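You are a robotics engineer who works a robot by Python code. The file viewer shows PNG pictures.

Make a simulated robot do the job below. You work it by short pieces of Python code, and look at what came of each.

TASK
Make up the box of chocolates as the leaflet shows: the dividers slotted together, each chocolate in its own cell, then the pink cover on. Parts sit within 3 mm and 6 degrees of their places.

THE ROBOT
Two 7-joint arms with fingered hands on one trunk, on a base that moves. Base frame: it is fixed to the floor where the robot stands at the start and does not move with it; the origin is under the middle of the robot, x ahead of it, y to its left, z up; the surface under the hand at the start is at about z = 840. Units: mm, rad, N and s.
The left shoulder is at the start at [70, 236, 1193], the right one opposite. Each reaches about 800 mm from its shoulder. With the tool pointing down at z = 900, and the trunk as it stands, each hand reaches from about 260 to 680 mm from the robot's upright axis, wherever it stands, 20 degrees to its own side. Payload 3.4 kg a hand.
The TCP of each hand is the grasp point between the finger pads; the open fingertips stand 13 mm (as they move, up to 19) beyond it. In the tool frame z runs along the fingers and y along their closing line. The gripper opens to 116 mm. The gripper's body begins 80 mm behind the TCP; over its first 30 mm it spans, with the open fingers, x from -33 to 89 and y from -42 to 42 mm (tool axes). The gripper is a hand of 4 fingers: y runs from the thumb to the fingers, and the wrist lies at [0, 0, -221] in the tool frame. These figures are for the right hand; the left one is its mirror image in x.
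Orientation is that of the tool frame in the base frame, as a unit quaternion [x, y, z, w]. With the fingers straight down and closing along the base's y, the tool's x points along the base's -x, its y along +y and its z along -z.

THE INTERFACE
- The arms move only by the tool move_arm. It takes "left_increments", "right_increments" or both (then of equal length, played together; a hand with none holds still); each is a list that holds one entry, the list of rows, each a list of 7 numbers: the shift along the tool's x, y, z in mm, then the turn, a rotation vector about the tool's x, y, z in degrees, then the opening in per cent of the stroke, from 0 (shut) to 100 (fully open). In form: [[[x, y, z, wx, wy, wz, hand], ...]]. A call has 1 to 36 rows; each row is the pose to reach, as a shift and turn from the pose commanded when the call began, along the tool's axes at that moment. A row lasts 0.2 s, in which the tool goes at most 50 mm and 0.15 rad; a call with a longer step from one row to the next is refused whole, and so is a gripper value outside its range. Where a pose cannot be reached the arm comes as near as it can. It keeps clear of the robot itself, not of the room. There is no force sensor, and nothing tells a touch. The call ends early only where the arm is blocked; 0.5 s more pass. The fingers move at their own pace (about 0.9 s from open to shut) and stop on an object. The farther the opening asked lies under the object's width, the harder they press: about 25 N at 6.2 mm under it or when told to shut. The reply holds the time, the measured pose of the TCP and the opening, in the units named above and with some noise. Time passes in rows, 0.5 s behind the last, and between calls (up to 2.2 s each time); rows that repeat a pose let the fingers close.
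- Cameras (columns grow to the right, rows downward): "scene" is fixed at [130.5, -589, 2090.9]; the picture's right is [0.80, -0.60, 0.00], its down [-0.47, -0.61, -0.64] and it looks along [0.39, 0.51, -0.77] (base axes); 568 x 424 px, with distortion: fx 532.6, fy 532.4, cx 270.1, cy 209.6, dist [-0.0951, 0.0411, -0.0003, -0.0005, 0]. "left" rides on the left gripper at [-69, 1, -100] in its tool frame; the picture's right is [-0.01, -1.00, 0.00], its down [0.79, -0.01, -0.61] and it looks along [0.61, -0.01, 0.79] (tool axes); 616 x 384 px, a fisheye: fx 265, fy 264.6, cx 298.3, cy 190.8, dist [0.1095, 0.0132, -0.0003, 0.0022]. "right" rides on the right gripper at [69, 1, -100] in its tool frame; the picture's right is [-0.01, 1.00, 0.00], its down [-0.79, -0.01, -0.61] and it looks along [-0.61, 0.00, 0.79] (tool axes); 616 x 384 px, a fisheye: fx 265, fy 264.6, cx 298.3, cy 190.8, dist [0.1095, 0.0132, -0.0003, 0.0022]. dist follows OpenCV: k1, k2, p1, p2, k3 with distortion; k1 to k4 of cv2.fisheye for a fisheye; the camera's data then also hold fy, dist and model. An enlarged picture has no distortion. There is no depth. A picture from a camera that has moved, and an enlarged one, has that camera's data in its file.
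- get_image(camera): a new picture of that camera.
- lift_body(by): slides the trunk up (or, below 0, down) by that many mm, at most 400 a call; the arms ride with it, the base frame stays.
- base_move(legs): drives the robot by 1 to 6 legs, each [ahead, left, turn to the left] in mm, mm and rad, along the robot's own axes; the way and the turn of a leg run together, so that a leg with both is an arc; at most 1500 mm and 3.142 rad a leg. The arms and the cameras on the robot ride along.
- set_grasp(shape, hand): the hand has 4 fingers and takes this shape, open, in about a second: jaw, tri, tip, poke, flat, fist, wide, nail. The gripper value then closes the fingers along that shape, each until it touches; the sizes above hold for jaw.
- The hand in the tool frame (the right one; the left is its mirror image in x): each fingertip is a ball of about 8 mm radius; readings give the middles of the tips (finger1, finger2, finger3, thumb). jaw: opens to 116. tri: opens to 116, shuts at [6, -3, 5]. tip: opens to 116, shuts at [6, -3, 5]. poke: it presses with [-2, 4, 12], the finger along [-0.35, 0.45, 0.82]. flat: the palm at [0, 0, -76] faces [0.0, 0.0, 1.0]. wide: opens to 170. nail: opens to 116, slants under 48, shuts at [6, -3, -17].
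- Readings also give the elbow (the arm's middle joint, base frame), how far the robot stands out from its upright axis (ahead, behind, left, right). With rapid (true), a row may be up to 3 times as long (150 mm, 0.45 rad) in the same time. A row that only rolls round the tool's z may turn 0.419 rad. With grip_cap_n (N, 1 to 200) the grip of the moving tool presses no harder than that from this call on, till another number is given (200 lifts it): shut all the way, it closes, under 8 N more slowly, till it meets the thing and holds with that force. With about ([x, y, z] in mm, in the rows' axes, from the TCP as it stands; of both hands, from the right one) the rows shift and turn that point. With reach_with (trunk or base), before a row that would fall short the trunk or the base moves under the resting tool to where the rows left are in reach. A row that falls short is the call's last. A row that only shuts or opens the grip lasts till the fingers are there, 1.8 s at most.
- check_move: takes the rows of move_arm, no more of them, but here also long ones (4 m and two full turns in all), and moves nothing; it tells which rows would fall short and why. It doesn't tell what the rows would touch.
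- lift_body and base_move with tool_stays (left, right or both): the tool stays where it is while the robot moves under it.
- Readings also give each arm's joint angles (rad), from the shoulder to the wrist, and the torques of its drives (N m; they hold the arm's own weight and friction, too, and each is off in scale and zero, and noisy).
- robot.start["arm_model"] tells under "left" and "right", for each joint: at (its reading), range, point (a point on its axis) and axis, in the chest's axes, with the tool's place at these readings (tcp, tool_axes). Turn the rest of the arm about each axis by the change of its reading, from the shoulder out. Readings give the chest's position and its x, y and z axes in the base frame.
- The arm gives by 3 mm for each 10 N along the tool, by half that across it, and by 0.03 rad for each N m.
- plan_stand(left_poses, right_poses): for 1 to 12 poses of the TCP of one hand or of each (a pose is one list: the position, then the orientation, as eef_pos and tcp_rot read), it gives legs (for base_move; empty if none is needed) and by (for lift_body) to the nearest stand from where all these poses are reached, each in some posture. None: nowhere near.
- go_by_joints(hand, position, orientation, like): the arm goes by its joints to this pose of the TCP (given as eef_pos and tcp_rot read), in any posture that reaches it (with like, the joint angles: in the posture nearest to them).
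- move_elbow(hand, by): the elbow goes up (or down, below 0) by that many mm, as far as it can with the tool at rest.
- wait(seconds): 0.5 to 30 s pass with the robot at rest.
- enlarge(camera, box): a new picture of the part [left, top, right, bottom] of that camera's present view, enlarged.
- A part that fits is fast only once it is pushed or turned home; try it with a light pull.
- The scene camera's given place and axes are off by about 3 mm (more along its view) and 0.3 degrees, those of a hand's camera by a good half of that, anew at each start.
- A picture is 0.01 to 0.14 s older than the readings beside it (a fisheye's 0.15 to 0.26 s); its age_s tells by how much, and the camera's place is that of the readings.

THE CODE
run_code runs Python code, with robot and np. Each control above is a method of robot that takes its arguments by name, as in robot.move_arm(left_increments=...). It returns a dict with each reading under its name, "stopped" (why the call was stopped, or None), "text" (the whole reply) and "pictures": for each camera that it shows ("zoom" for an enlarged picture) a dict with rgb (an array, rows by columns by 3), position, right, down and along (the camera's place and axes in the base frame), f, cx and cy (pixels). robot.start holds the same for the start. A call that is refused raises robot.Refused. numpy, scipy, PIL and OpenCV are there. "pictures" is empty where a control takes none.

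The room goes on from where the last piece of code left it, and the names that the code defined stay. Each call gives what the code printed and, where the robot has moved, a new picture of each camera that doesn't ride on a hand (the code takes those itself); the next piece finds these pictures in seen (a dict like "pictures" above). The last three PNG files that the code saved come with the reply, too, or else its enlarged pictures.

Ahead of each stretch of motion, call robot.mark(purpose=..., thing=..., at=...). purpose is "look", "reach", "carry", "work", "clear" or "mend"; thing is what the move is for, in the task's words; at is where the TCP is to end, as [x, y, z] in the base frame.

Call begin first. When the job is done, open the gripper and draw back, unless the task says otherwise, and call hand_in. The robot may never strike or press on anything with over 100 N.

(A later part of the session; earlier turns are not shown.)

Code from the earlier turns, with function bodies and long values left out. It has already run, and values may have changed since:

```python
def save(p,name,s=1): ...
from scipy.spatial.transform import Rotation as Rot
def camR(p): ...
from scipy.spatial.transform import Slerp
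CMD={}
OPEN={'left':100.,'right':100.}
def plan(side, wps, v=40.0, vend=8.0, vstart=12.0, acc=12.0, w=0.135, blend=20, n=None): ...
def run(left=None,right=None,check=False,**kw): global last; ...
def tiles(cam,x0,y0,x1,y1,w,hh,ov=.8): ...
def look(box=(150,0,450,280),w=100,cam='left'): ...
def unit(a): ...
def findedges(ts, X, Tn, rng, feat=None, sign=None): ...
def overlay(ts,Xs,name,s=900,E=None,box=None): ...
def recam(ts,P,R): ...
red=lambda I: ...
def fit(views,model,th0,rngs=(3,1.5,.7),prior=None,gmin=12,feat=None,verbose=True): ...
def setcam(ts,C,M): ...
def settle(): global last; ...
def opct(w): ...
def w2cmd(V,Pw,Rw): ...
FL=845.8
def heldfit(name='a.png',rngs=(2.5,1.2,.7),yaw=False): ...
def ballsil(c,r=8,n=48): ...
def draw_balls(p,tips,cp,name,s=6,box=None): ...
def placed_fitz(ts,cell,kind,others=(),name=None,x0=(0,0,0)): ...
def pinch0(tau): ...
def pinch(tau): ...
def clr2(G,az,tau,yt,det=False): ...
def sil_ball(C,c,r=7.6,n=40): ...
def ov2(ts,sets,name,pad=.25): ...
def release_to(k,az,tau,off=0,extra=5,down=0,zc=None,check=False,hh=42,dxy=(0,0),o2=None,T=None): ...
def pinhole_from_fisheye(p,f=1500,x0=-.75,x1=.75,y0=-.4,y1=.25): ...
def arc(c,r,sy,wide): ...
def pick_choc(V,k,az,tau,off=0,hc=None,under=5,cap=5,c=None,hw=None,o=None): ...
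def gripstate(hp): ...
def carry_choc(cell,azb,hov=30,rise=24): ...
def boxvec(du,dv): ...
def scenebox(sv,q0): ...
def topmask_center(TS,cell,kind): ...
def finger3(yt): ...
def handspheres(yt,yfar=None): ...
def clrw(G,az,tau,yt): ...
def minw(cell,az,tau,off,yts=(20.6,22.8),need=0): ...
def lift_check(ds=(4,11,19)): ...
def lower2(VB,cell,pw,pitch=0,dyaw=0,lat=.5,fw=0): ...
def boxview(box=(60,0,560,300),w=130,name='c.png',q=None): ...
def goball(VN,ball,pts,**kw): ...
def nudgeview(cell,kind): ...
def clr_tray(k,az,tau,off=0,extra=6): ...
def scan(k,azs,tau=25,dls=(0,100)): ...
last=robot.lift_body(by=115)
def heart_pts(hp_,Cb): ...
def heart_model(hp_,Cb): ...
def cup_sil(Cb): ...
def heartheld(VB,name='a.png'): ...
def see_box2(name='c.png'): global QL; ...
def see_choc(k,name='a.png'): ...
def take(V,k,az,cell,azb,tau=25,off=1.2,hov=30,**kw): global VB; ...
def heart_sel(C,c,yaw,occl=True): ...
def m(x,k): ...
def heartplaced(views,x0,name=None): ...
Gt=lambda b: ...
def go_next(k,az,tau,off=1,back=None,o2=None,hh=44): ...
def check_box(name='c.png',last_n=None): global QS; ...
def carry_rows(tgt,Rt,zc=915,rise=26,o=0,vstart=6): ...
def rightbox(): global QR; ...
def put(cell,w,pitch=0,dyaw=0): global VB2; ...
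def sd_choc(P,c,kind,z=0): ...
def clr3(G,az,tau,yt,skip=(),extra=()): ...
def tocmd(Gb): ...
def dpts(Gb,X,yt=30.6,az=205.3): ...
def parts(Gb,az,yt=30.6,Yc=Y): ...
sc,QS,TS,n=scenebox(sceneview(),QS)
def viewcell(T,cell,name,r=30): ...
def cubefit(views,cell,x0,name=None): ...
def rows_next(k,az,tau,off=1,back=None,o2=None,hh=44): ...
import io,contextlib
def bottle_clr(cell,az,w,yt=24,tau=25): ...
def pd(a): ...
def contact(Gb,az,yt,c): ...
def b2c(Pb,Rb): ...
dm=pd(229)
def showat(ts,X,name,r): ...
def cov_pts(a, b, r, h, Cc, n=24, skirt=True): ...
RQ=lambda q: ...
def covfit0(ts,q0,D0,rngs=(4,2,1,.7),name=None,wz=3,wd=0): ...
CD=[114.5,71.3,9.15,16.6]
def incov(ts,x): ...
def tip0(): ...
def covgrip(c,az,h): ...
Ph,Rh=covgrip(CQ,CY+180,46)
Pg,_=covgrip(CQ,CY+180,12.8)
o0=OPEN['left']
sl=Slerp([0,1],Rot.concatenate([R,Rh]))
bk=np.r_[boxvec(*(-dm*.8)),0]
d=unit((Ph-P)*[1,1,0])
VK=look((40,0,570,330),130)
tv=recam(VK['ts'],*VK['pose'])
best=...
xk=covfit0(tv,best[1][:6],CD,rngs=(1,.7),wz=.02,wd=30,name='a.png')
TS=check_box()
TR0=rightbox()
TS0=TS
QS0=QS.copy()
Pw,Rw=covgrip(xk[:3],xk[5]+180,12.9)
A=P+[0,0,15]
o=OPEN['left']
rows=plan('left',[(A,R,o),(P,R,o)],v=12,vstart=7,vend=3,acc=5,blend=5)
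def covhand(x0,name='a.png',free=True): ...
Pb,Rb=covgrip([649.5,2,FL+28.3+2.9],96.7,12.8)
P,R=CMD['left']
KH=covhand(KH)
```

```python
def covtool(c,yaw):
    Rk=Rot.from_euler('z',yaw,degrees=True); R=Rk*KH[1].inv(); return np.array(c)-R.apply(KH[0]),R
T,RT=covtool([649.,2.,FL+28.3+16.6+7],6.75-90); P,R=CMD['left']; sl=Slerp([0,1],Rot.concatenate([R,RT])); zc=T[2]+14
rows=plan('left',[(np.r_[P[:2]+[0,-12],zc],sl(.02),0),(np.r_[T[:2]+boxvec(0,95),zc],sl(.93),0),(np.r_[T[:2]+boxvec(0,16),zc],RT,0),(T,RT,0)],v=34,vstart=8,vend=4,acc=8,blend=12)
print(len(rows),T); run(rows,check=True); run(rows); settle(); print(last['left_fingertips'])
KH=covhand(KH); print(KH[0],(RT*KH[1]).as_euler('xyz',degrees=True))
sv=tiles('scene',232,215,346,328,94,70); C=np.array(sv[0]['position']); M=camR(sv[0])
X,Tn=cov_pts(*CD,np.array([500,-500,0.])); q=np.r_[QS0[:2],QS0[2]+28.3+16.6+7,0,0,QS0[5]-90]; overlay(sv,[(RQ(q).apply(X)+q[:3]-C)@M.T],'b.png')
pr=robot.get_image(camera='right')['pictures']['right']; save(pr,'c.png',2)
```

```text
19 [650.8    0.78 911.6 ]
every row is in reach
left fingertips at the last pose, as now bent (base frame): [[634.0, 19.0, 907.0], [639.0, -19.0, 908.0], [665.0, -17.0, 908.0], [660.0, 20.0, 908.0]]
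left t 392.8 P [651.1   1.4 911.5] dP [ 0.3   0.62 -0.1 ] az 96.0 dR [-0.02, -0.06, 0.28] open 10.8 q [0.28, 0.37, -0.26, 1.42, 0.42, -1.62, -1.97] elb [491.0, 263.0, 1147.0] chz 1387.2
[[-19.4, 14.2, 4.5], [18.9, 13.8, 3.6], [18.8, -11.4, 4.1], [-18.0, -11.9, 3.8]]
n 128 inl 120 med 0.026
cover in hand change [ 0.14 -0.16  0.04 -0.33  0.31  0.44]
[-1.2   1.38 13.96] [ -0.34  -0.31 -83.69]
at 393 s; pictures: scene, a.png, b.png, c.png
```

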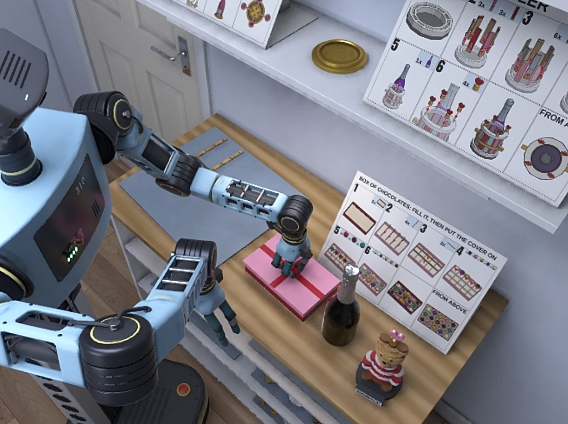

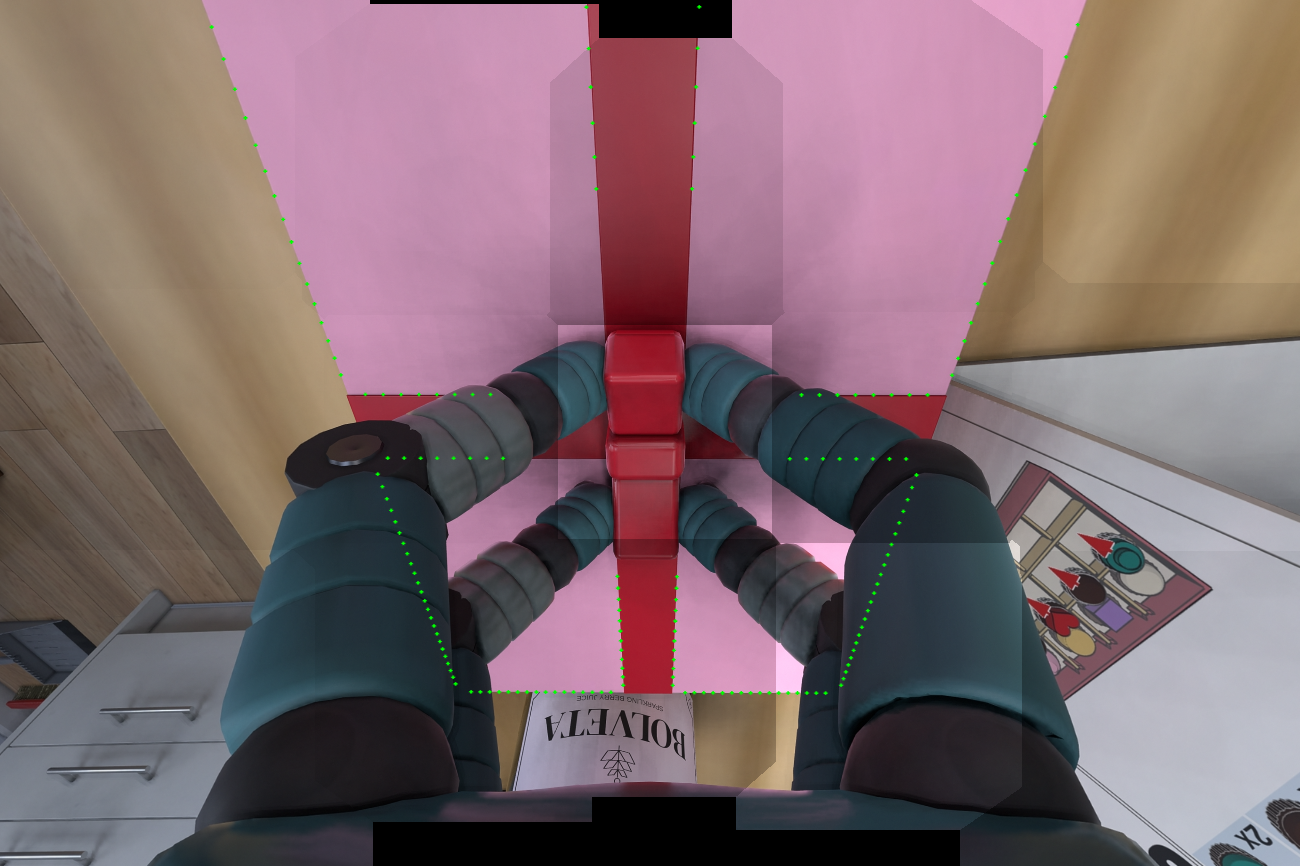

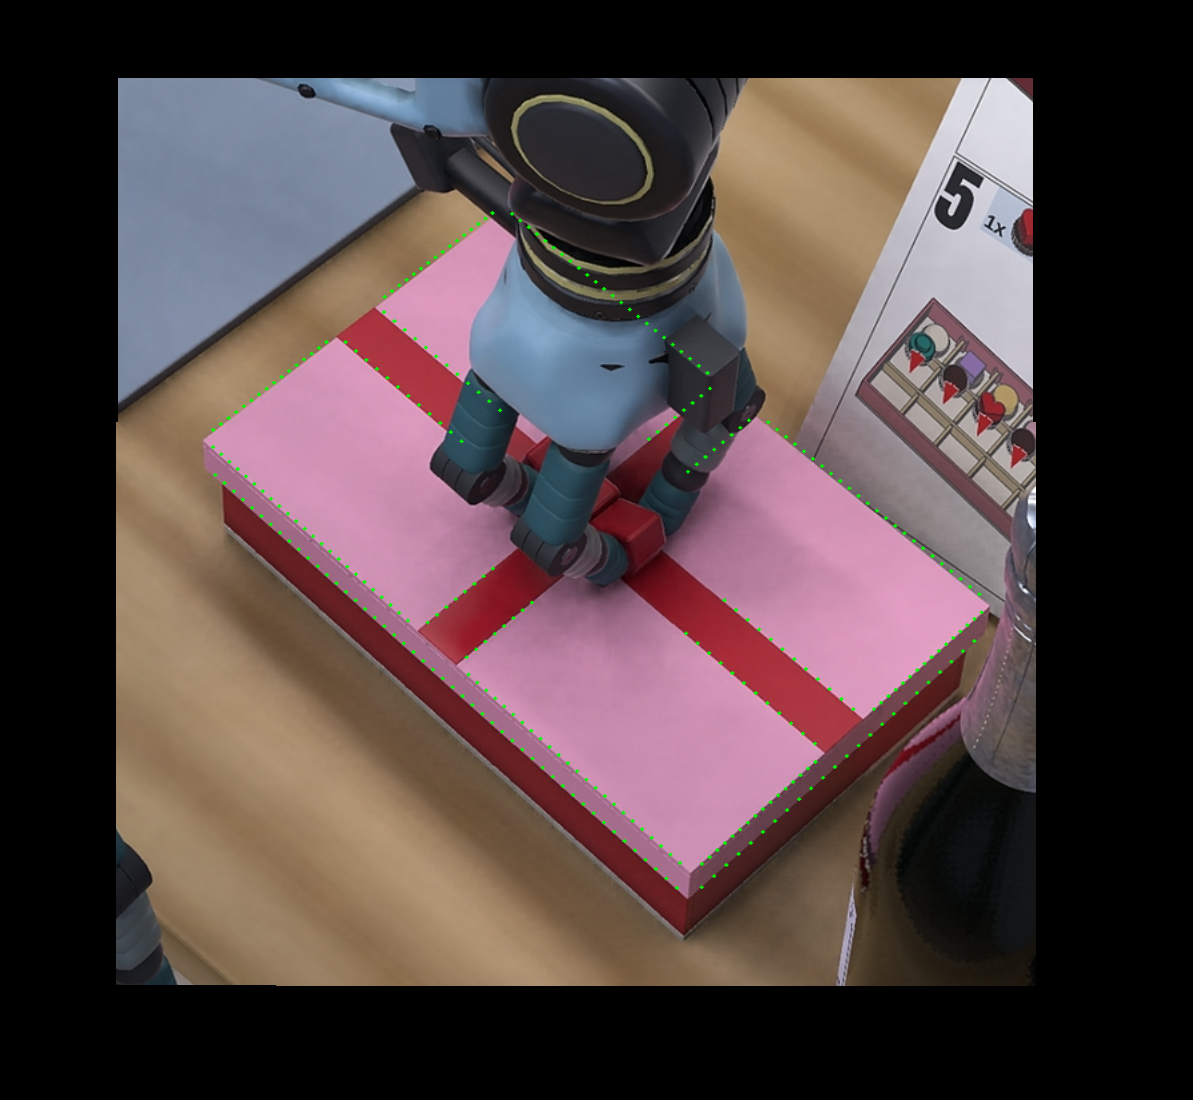

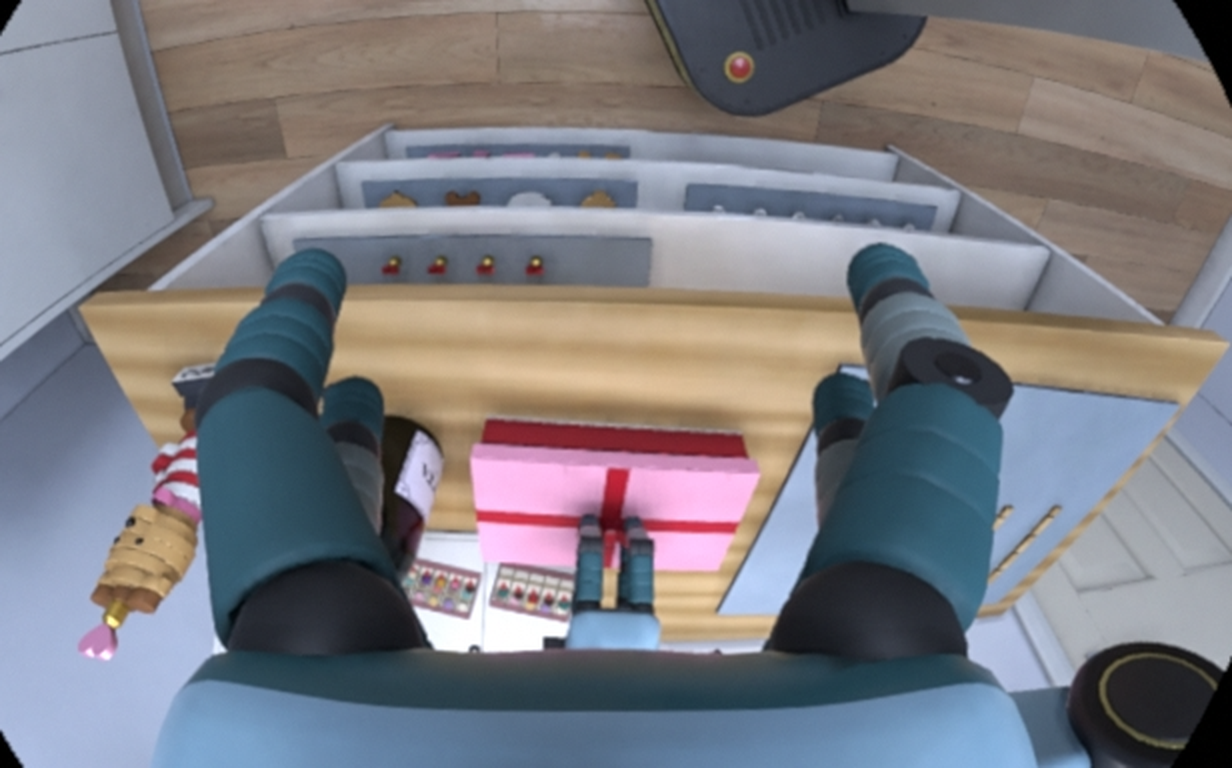

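```python
HA,HB=67.65,110.75
def boxlow(C,zt=12):
    X=[];T=[]
    def seg(p,q,k):
        p,q=np.array(p,float),np.array(q,float); t=(np.arange(k)+.5)/k; X.append(p+(q-p)*t[:,None]); T.append(np.tile(unit(q-p),(k,1)))
    seg([-HA,-HB+2,0],[-HA,HB-2,0],80); seg([-HA,HB,1],[-HA,HB,zt],10)
    if C[1]<-HB-30: seg([-HA+2,-HB,0],[HA-25,-HB,0],40)
    else: seg([-HA,-HB,1],[-HA,-HB,zt],10)
    return np.concatenate(X),np.concatenate(T)
def relock(ts,ref,zt=12,tw=1.):
    C0=np.array(ref[0]['position']); M0=camR(ref[0]); X,T=boxlow(C0,zt)
    dm0,nm0,g0=findedges(ref,(X-C0)@M0.T,T@M0.T,1.2,red); Xr=C0+(dm0*np.linalg.norm(X-C0,axis=1)[:,None])@M0; ok=g0>8; Xr,T=Xr[ok],T[ok]
    def cam(x): return C0+x[:3],M0@Rot.from_rotvec(np.radians(x[3:6])).as_matrix().T
    def m(x,k): C,M=cam(x); return (Xr-C)@M.T,T@M.T
    x,E=fit([ts],m,np.zeros(6),(2.5,1.2,.8),prior=lambda t:t*np.array([.3,.3,.3,2,2,2])*tw,gmin=8,feat=red); print(' cam shift',x)
    return setcam(ts,*cam(x))
def covviews(zt=12):
    sv=tiles('scene',232,215,346,328,94,70); rv=tiles('right',226,200,390,294,90,94)
    return relock(sv,TS0,zt),relock(rv,TR0,zt)
def covinbox(views,q0,rngs=(3,1.5,.8,.6),names=('a.png','b.png'),wz=.01,hfree=True):
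    q0=np.array(q0,float); Cs=[np.array(v[0]['position']) for v in views]; Ms=[camR(v[0]) for v in views]; Cc=[RQ(q0).inv().apply(C-q0[:3]) for C in Cs]
    def m(x,k):
        X,T=cov_pts(CD[0]+x[7],CD[1]+x[7],CD[2]+x[8],CD[3]+x[6],Cc[k]); R=RQ(x); return (R.apply(X)+x[:3]-Cs[k])@Ms[k].T,R.apply(T)@Ms[k].T
    x0=np.r_[q0,0,0,0]; x,E=fit(views,m,x0,rngs,prior=lambda t:(t-x0)*np.array([.01,.01,wz,.02,.02,.02,.3,1,1]),gmin=10)
    for k,n in enumerate(names):
        if n: X=m(x,k)[0]; a=X[:,0]/X[:,2]; b=X[:,1]/X[:,2]; e=18/np.linalg.norm(Cs[k]); overlay(views[k],[X],n,box=(a.min()-e,a.max()+e,b.min()-2*e,b.max()+1.5*e))
    return x
VW=covviews(); q0=[0,0,28.3+16.6+7,0,0,-90]
xc=covinbox(VW,q0); print('both',xc)
print('scene',covinbox(VW[:1],xc[:6],names=())); print('right',covinbox(VW[1:],xc[:6],names=()))
```

```text
n 136 inl 136 med 0.061
 cam shift [-0.12 -0.14  0.01  0.02  0.01 -0.04]
n 106 inl 106 med 0.017
 cam shift [-0.02 -0.03  0.01 -0.01  0.   -0.  ]
n 576 inl 540 med 0.050
both [ -0.51  -0.09  51.13  -0.35   0.17 -90.19   0.19   0.01  -0.06]
n 302 inl 289 med 0.039
scene [ -0.71  -0.28  51.53  -0.42   0.23 -90.21   0.2   -0.01  -0.05]
n 281 inl 277 med 0.036
right [  6.23   0.63  46.1   -0.2    0.57 -90.05   0.27   1.99   0.13]
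at 393 s; pictures: a.png, b.png
```

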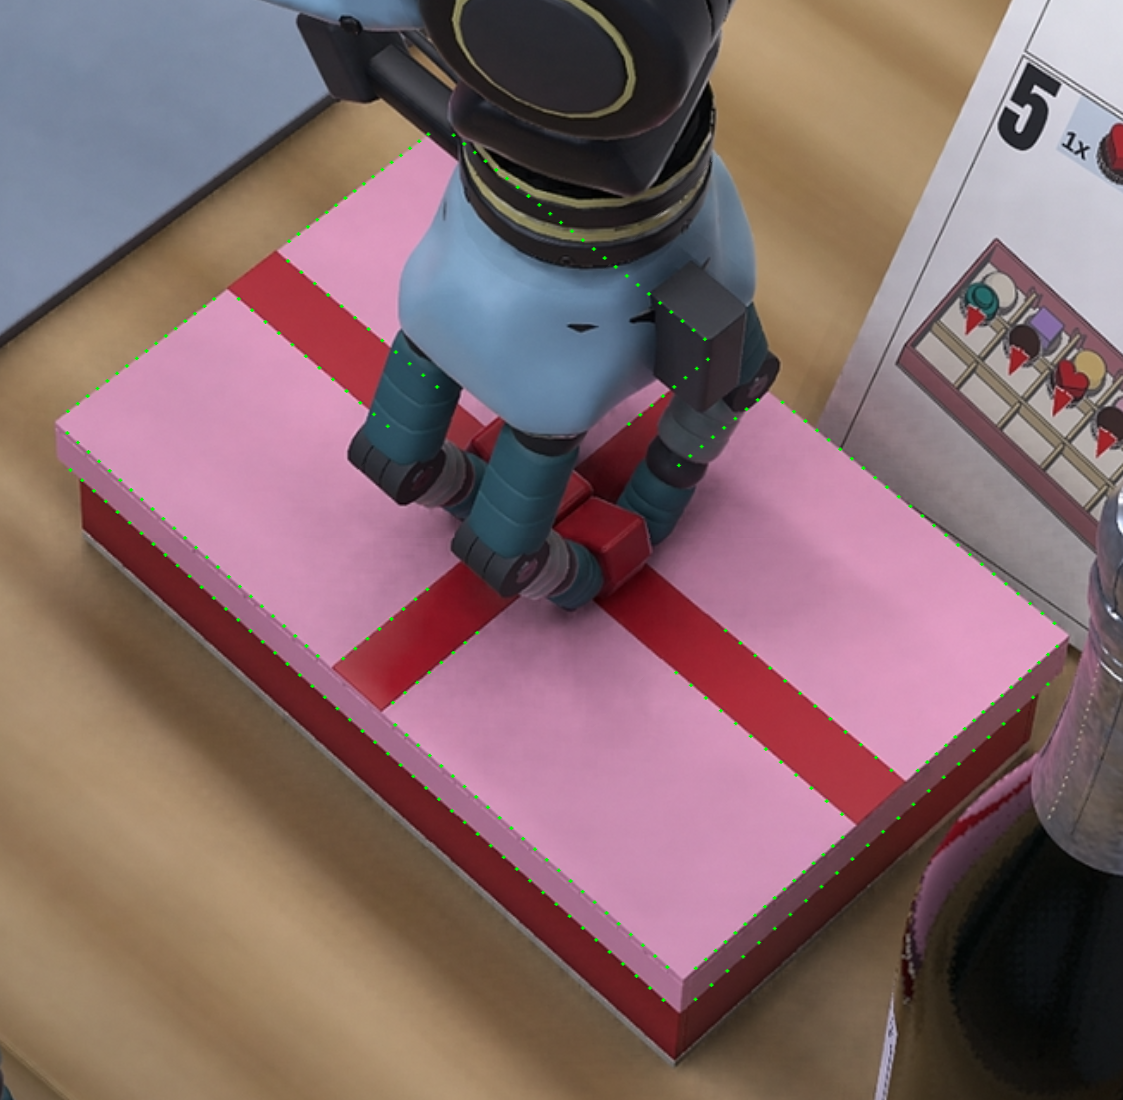

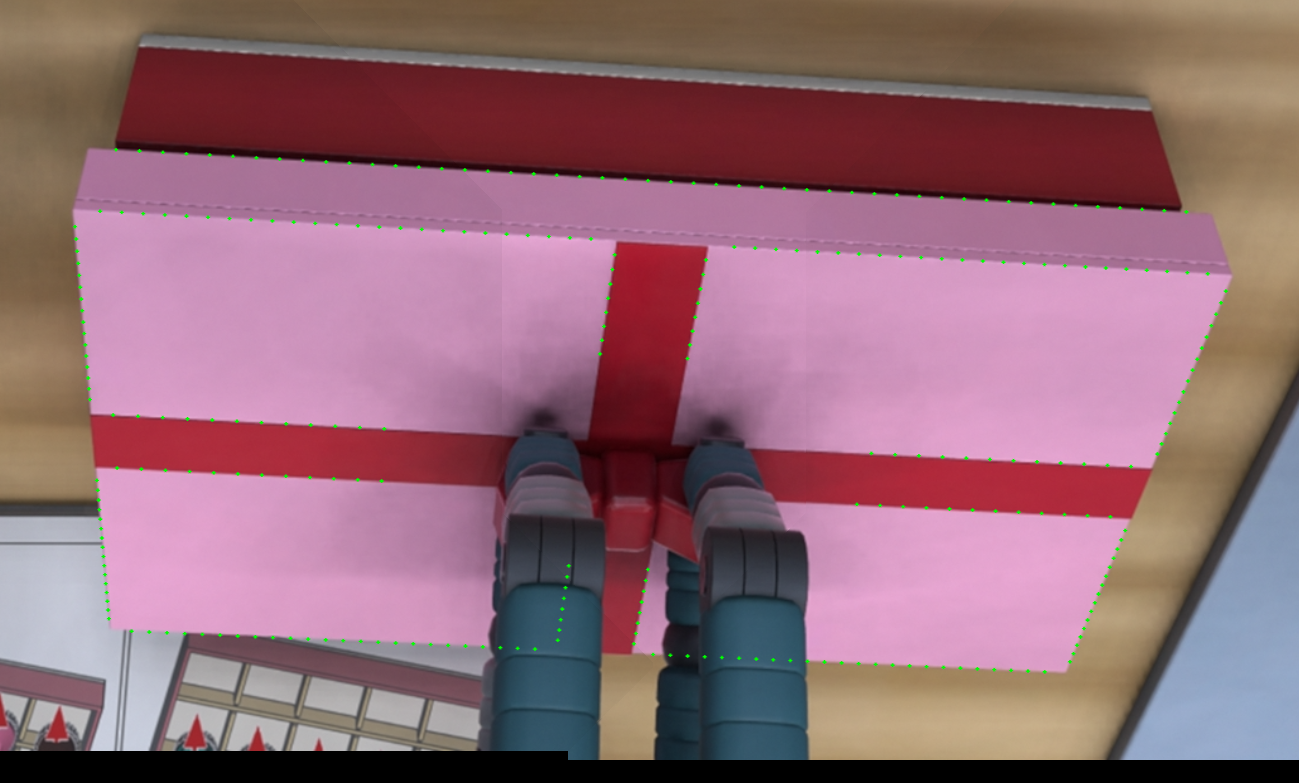

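```python
def covmove(xc,q):
    # commanded tool pose that takes the cover from xc to q (box frame)
    Rk=RQ(xc); Rt_=Rk*KH[1].inv(); Pt_=xc[:3]-Rt_.apply(KH[0]); R2=RQ(q)*KH[1].inv(); P2=np.array(q[:3])-R2.apply(KH[0]); P,R=CMD['left']
    return P+R.apply(Rt_.inv().apply(P2-Pt_)),R*(Rt_.inv()*R2)
P,R=CMD['left']; T,RT=covmove(xc,[0,0,28.3+16.8+1.6,0,0,-90]); print(T-P)
run([(np.r_[T[:2],(P[2]+T[2])/2],RT,0),(T,RT,0)]); settle()
VW=covviews(); xc=covinbox(VW,[0,0,46.7,0,0,-90]); print('both',xc)
```

```text
[ 0.46  0.07 -4.43]
left t 394.1 P [651.1   1.3 908. ] dP [-0.16  0.45  0.83] az 96.0 dR [-0.39, 0.07, 0.09] open 10.8 q [0.28, 0.37, -0.26, 1.4, 0.42, -1.6, -1.97] elb [494.0, 262.0, 1147.0] chz 1387.2
n 136 inl 135 med 0.057
 cam shift [-0.15 -0.19  0.02  0.02  0.01 -0.03]
n 106 inl 106 med 0.016
 cam shift [-0.01 -0.06 -0.   -0.01  0.   -0.01]
n 579 inl 537 med 0.049
both [ -0.21  -0.43  46.81  -0.36   0.17 -90.19   0.15  -0.01  -0.07]
at 395 s; pictures: scene, a.png, b.png
```

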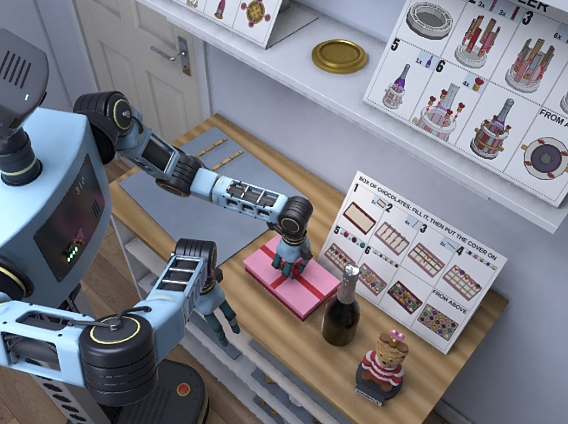

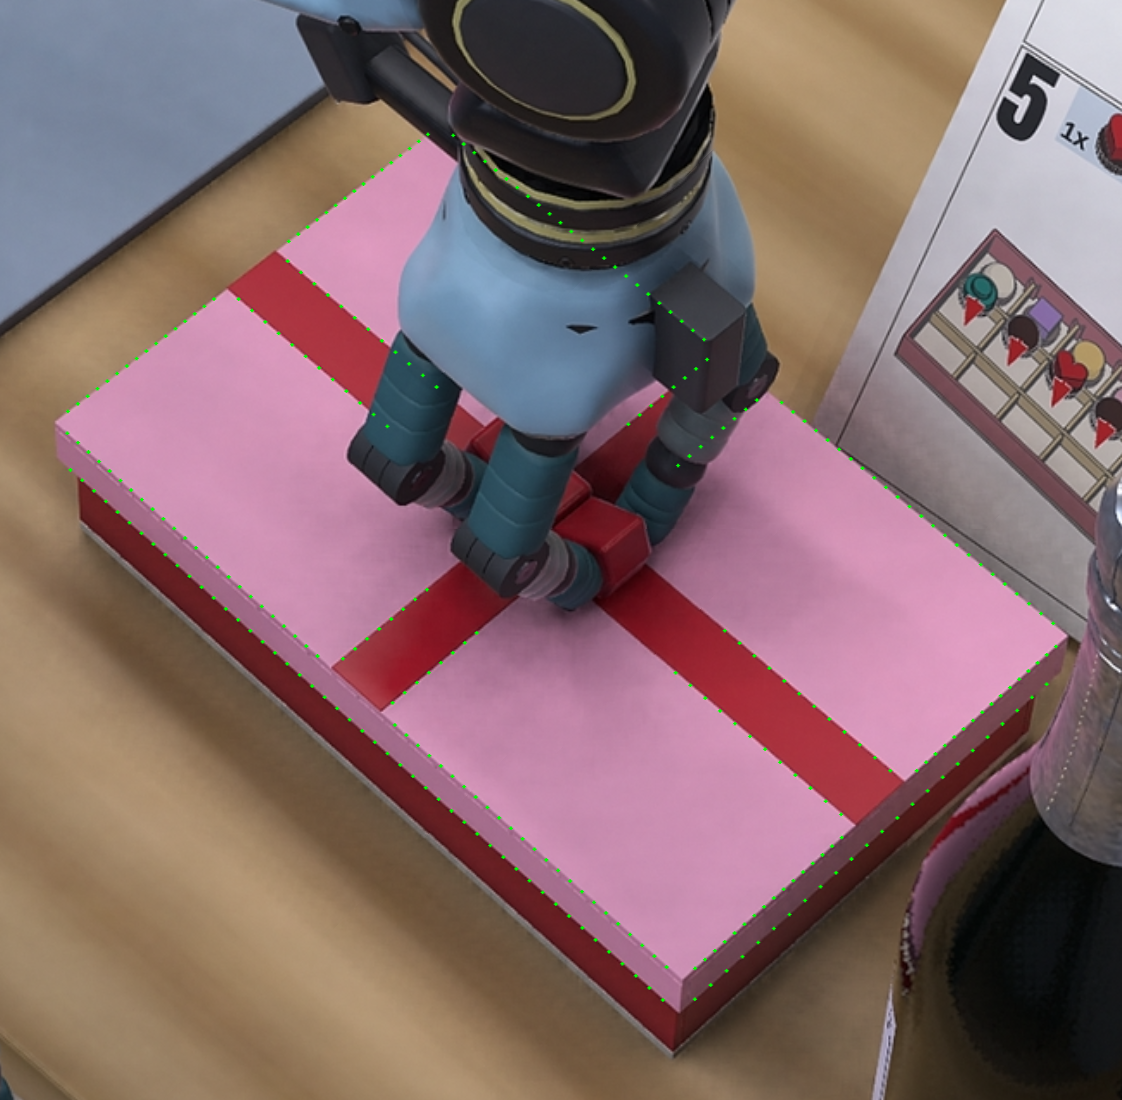

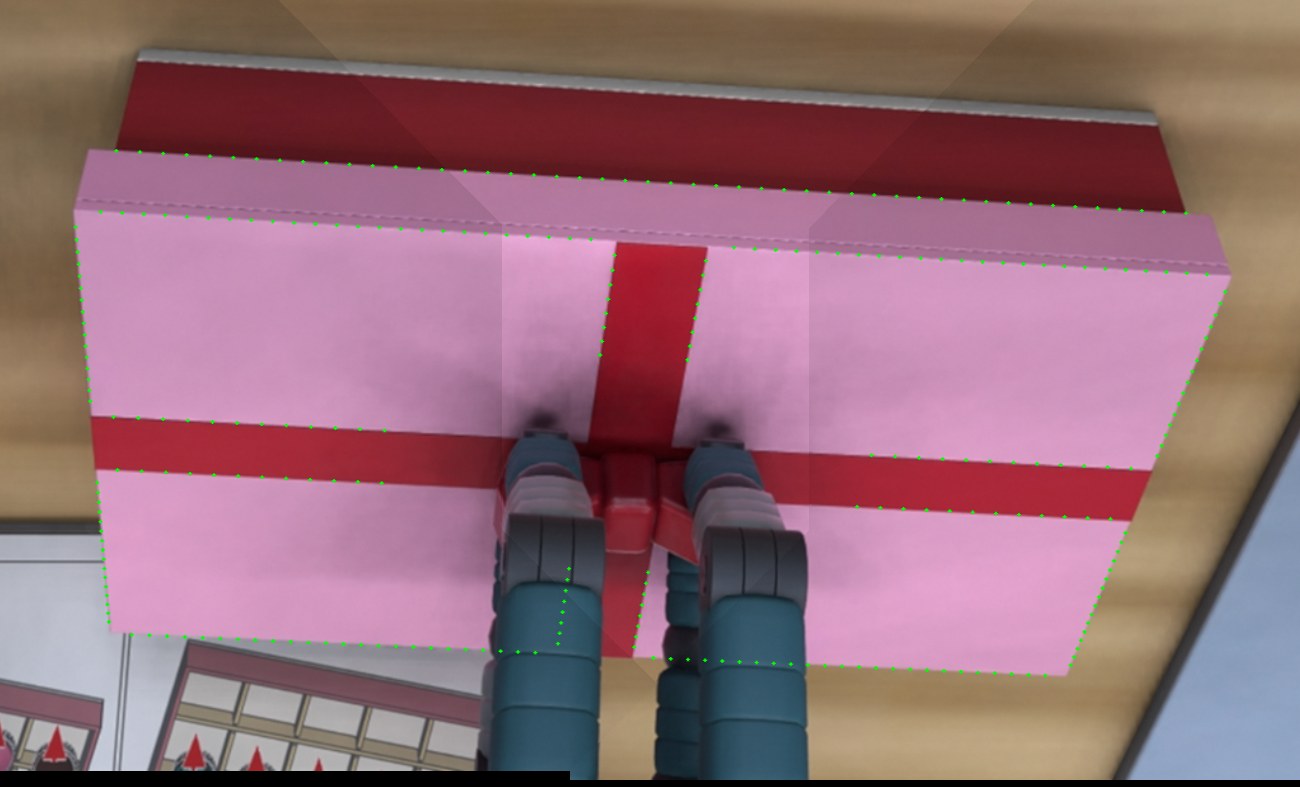

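```python
P,R=CMD['left']; c=np.r_[boxvec(.2,.45),0]
run([(P+c-[0,0,d],R,0) for d in (.8,2.6,4.8,7.2,9.5)]); settle(); print(last['left_fingertips'])
VW=covviews(zt=7); xc=covinbox(VW,[0,0,37.3,0,0,-90],rngs=(4,2,.8,.6)); print('both',xc)
KH2=covhand(KH,name=None); print([k for k in last if 'torq' in k], last.get('left_joint_torques'))
```

```text
left t 395.9 P [652.    2.2 897. ] dP [ 0.6   0.88 -0.67] az 96.0 dR [-0.39, 0.07, 0.09] open 10.8 q [0.28, 0.36, -0.27, 1.37, 0.42, -1.57, -1.98] elb [492.0, 261.0, 1150.0] chz 1387.2
[[-19.4, 14.2, 4.5], [18.9, 13.8, 3.6], [18.8, -11.4, 4.1], [-18.0, -11.9, 3.8]]
n 136 inl 136 med 0.064
 cam shift [-0.16 -0.29  0.09  0.02  0.01 -0.03]
n 106 inl 106 med 0.020
 cam shift [ 0.03 -0.04 -0.03 -0.01  0.   -0.01]
n 574 inl 539 med 0.046
both [  0.53   0.5   37.21  -0.37   0.2  -90.18   0.15   0.    -0.07]
n 129 inl 123 med 0.026
cover in hand change [ 0.02 -0.01  0.   -0.04  0.02 -0.02]
['left_joint torques', 'right_joint torques'] None
at 396 s; pictures: scene, a.png, b.png
```

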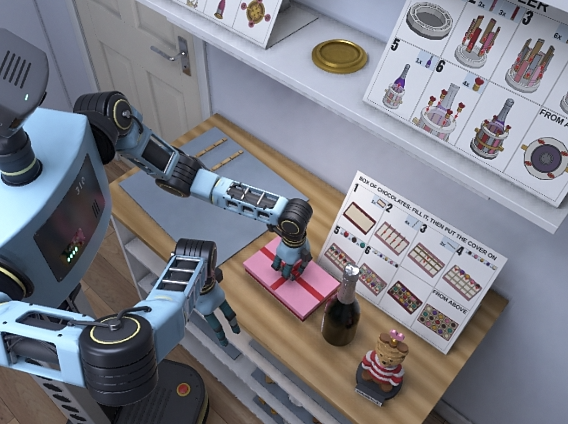

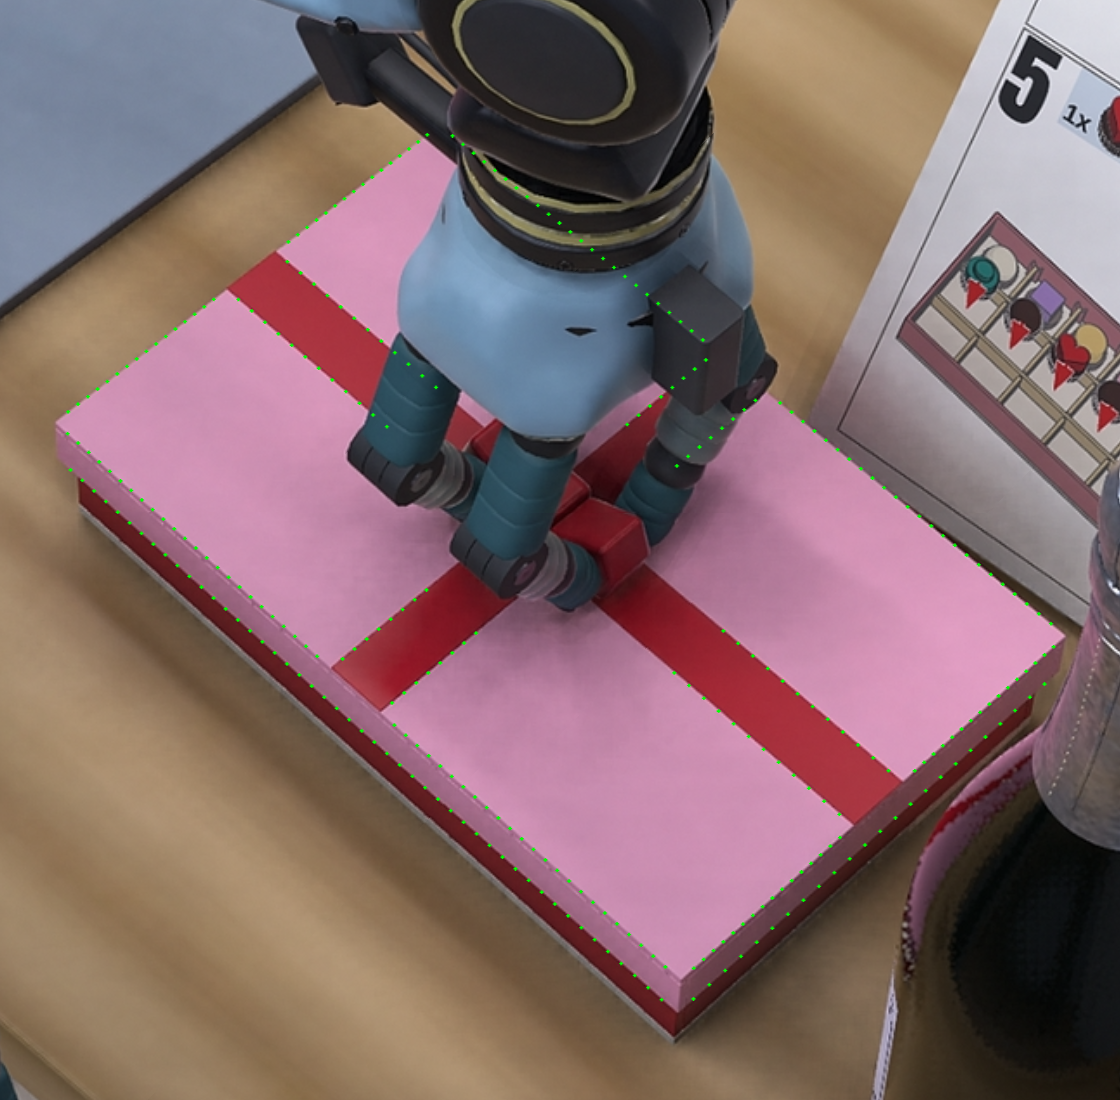

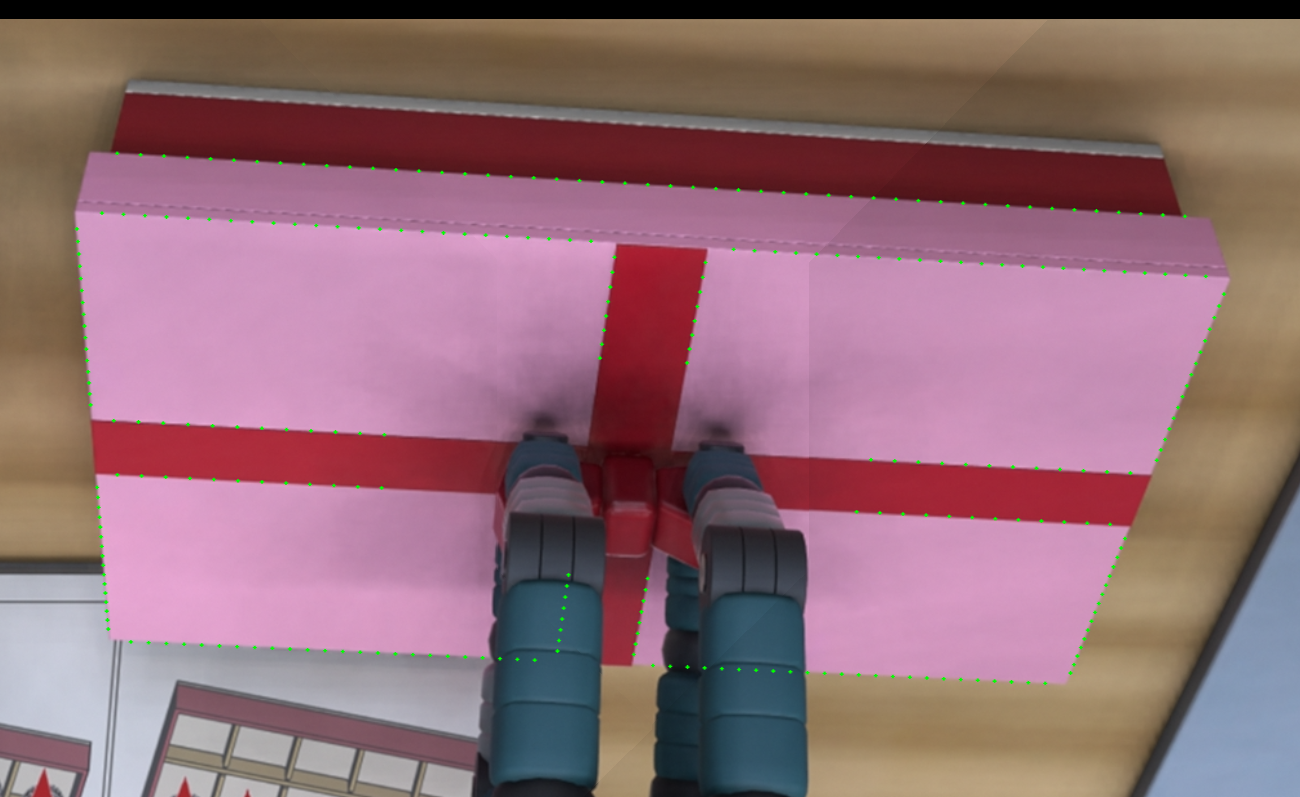

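```python
tq0=np.array(last['left_joint torques']); P,R=CMD['left']; PS=P.copy(); c=np.r_[boxvec(-.45,-.45),0]
robot.mark(purpose='work',thing='pink cover',at=(P+c-[0,0,6.3]).tolist())
run([(P+c-[0,0,d],R,0) for d in (2,4.3,6.3,8.3,10.3,12,13.3)]); print(last['left_fingertips']); print(tq0,np.array(last['left_joint torques']))
VW=covviews(zt=5); xc=covinbox(VW,[0,0,31,0,0,-90],rngs=(4,2,.8,.6)); print('both',xc)
KH2=covhand(KH,name=None)
```

```text
left t 397.9 P [652.1   0.5 890.6] dP [ 1.09 -0.32  6.23] az 95.8 dR [-0.22, -0.08, -0.07] open 11.0 q [0.29, 0.34, -0.26, 1.33, 0.39, -1.55, -2.0] elb [490.0, 256.0, 1148.0] chz 1389.3
[[-19.4, 14.2, 4.5], [18.9, 13.8, 3.6], [18.8, -11.4, 4.1], [-18.0, -11.9, 3.8]]
[ 8.46  3.15  1.77  4.49  0.1  -0.09  0.1 ] [4.06 1.86 0.01 0.8  0.16 0.24 0.06]
n 136 inl 134 med 0.062
 cam shift [-0.16 -0.21  0.01  0.03  0.01 -0.03]
n 106 inl 105 med 0.019
 cam shift [-0.95  0.11  0.37  0.02 -0.    0.03]
n 570 inl 543 med 0.046
both [ -0.06   0.05  30.82  -0.01  -0.05 -90.18   0.14   0.02  -0.06]
n 130 inl 123 med 0.030
cover in hand change [-0.09 -0.07 -0.38  0.15 -0.34  0.03]
at 398 s; pictures: scene, a.png, b.png
```

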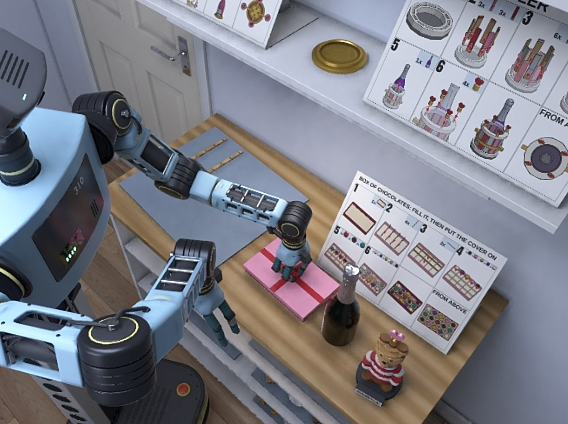

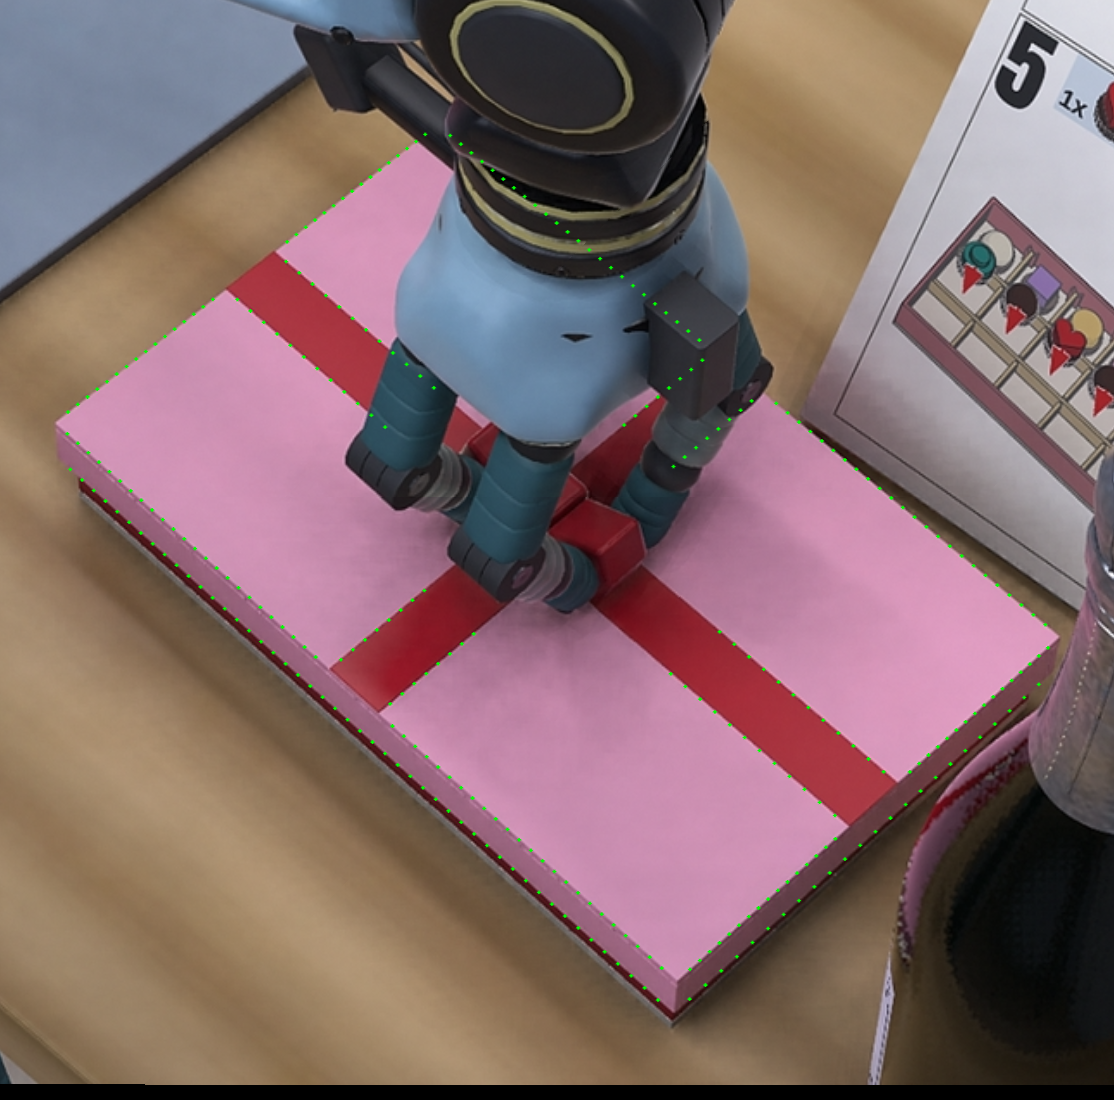

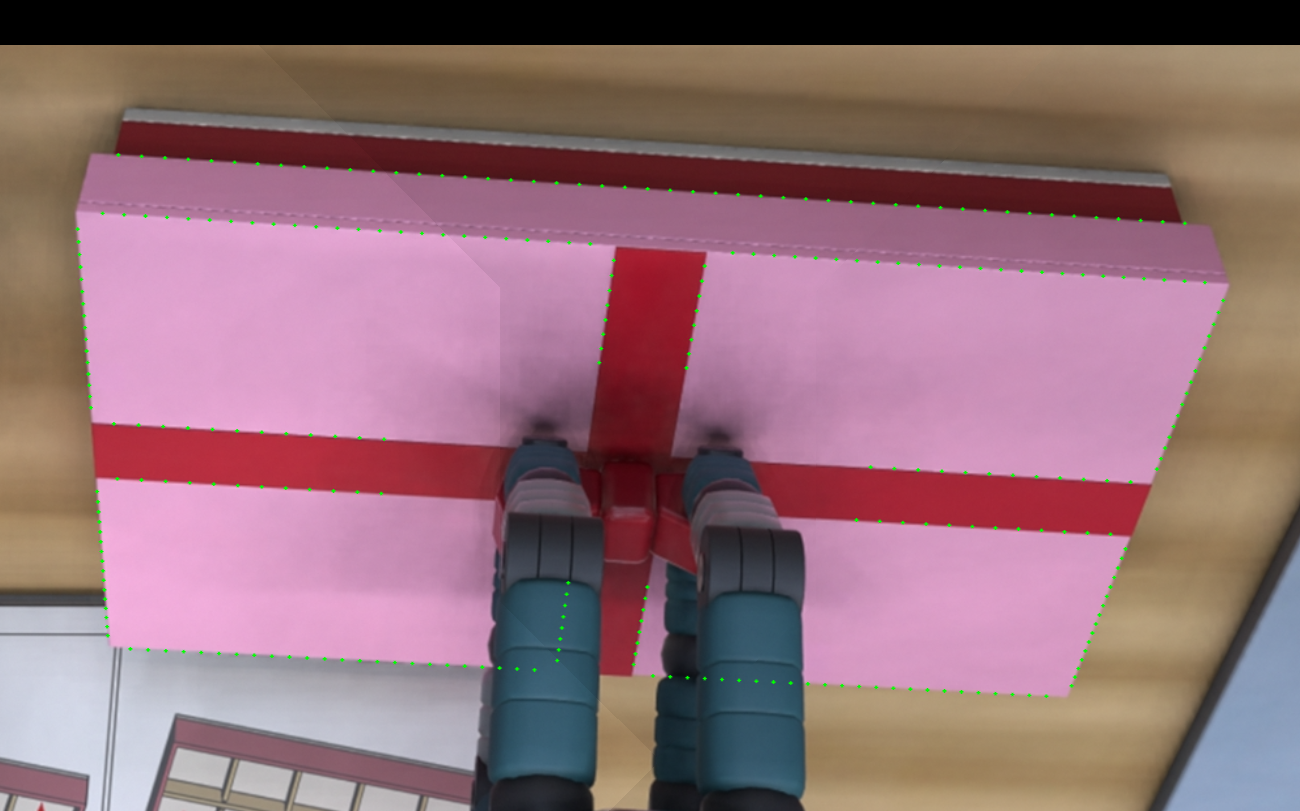

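```python
P0=PS+c-[0,0,6.4]   # just touching
run([(P0-[0,0,d],R,0) for d in (9.5,12,13)]); print(np.array(last['left_joint torques']))
VW=covviews(zt=5); xc=covinbox(VW,[0,0,31,0,0,-90],rngs=(2,.8,.6),names=()); print('pressed',xc)
run([(P0-[0,0,d],R,0) for d in (8,3,0,-1.3,-2.5)]); print(np.array(last['left_joint torques']))
VW=covviews(zt=5); xc=covinbox(VW,[0,0,32,0,0,-90],rngs=(3,2,.8,.6)); print('pulled',xc)
KH2=covhand(KH,name=None)
```

```text
left t 398.6 P [651.9   0.5 889.8] dP [ 0.89 -0.32 11.53] az 95.8 dR [-0.37, -0.25, -0.07] open 11.7 q [0.3, 0.34, -0.26, 1.31, 0.39, -1.54, -2.0] elb [489.0, 255.0, 1151.0] chz 1389.1
[ 0.3   0.06 -1.36 -1.76  0.54  0.69  0.13]
n 136 inl 135 med 0.070
 cam shift [-0.11 -0.07 -0.07  0.04  0.01 -0.04]
n 106 inl 104 med 0.015
 cam shift [-1.81  0.31  0.88  0.05 -0.01  0.09]
n 571 inl 528 med 0.047
pressed [ -0.01  -0.2   30.56   0.01  -0.03 -90.15   0.12   0.    -0.06]
left t 400.6 P [651.7   2.  894.3] dP [0.69 1.18 0.53] az 96.0 dR [-0.3, -0.01, 0.09] open 11.6 q [0.28, 0.35, -0.26, 1.36, 0.4, -1.57, -1.99] elb [489.0, 260.0, 1145.0] chz 1388.1
[ 8.7   2.25  1.55  4.35  0.12 -0.07  0.13]
n 136 inl 136 med 0.071
 cam shift [-0.12 -0.08 -0.    0.06  0.03 -0.07]
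n 106 inl 106 med 0.016
 cam shift [-0.    0.22  0.04  0.05 -0.    0.02]
n 569 inl 537 med 0.045
pulled [ -0.28   0.51  33.83   0.02  -0.38 -89.91   0.15   0.02  -0.07]
n 129 inl 123 med 0.028
cover in hand change [-0.06  0.01 -0.28  0.54 -0.32 -0.31]
at 401 s; pictures: scene, a.png, b.png
```

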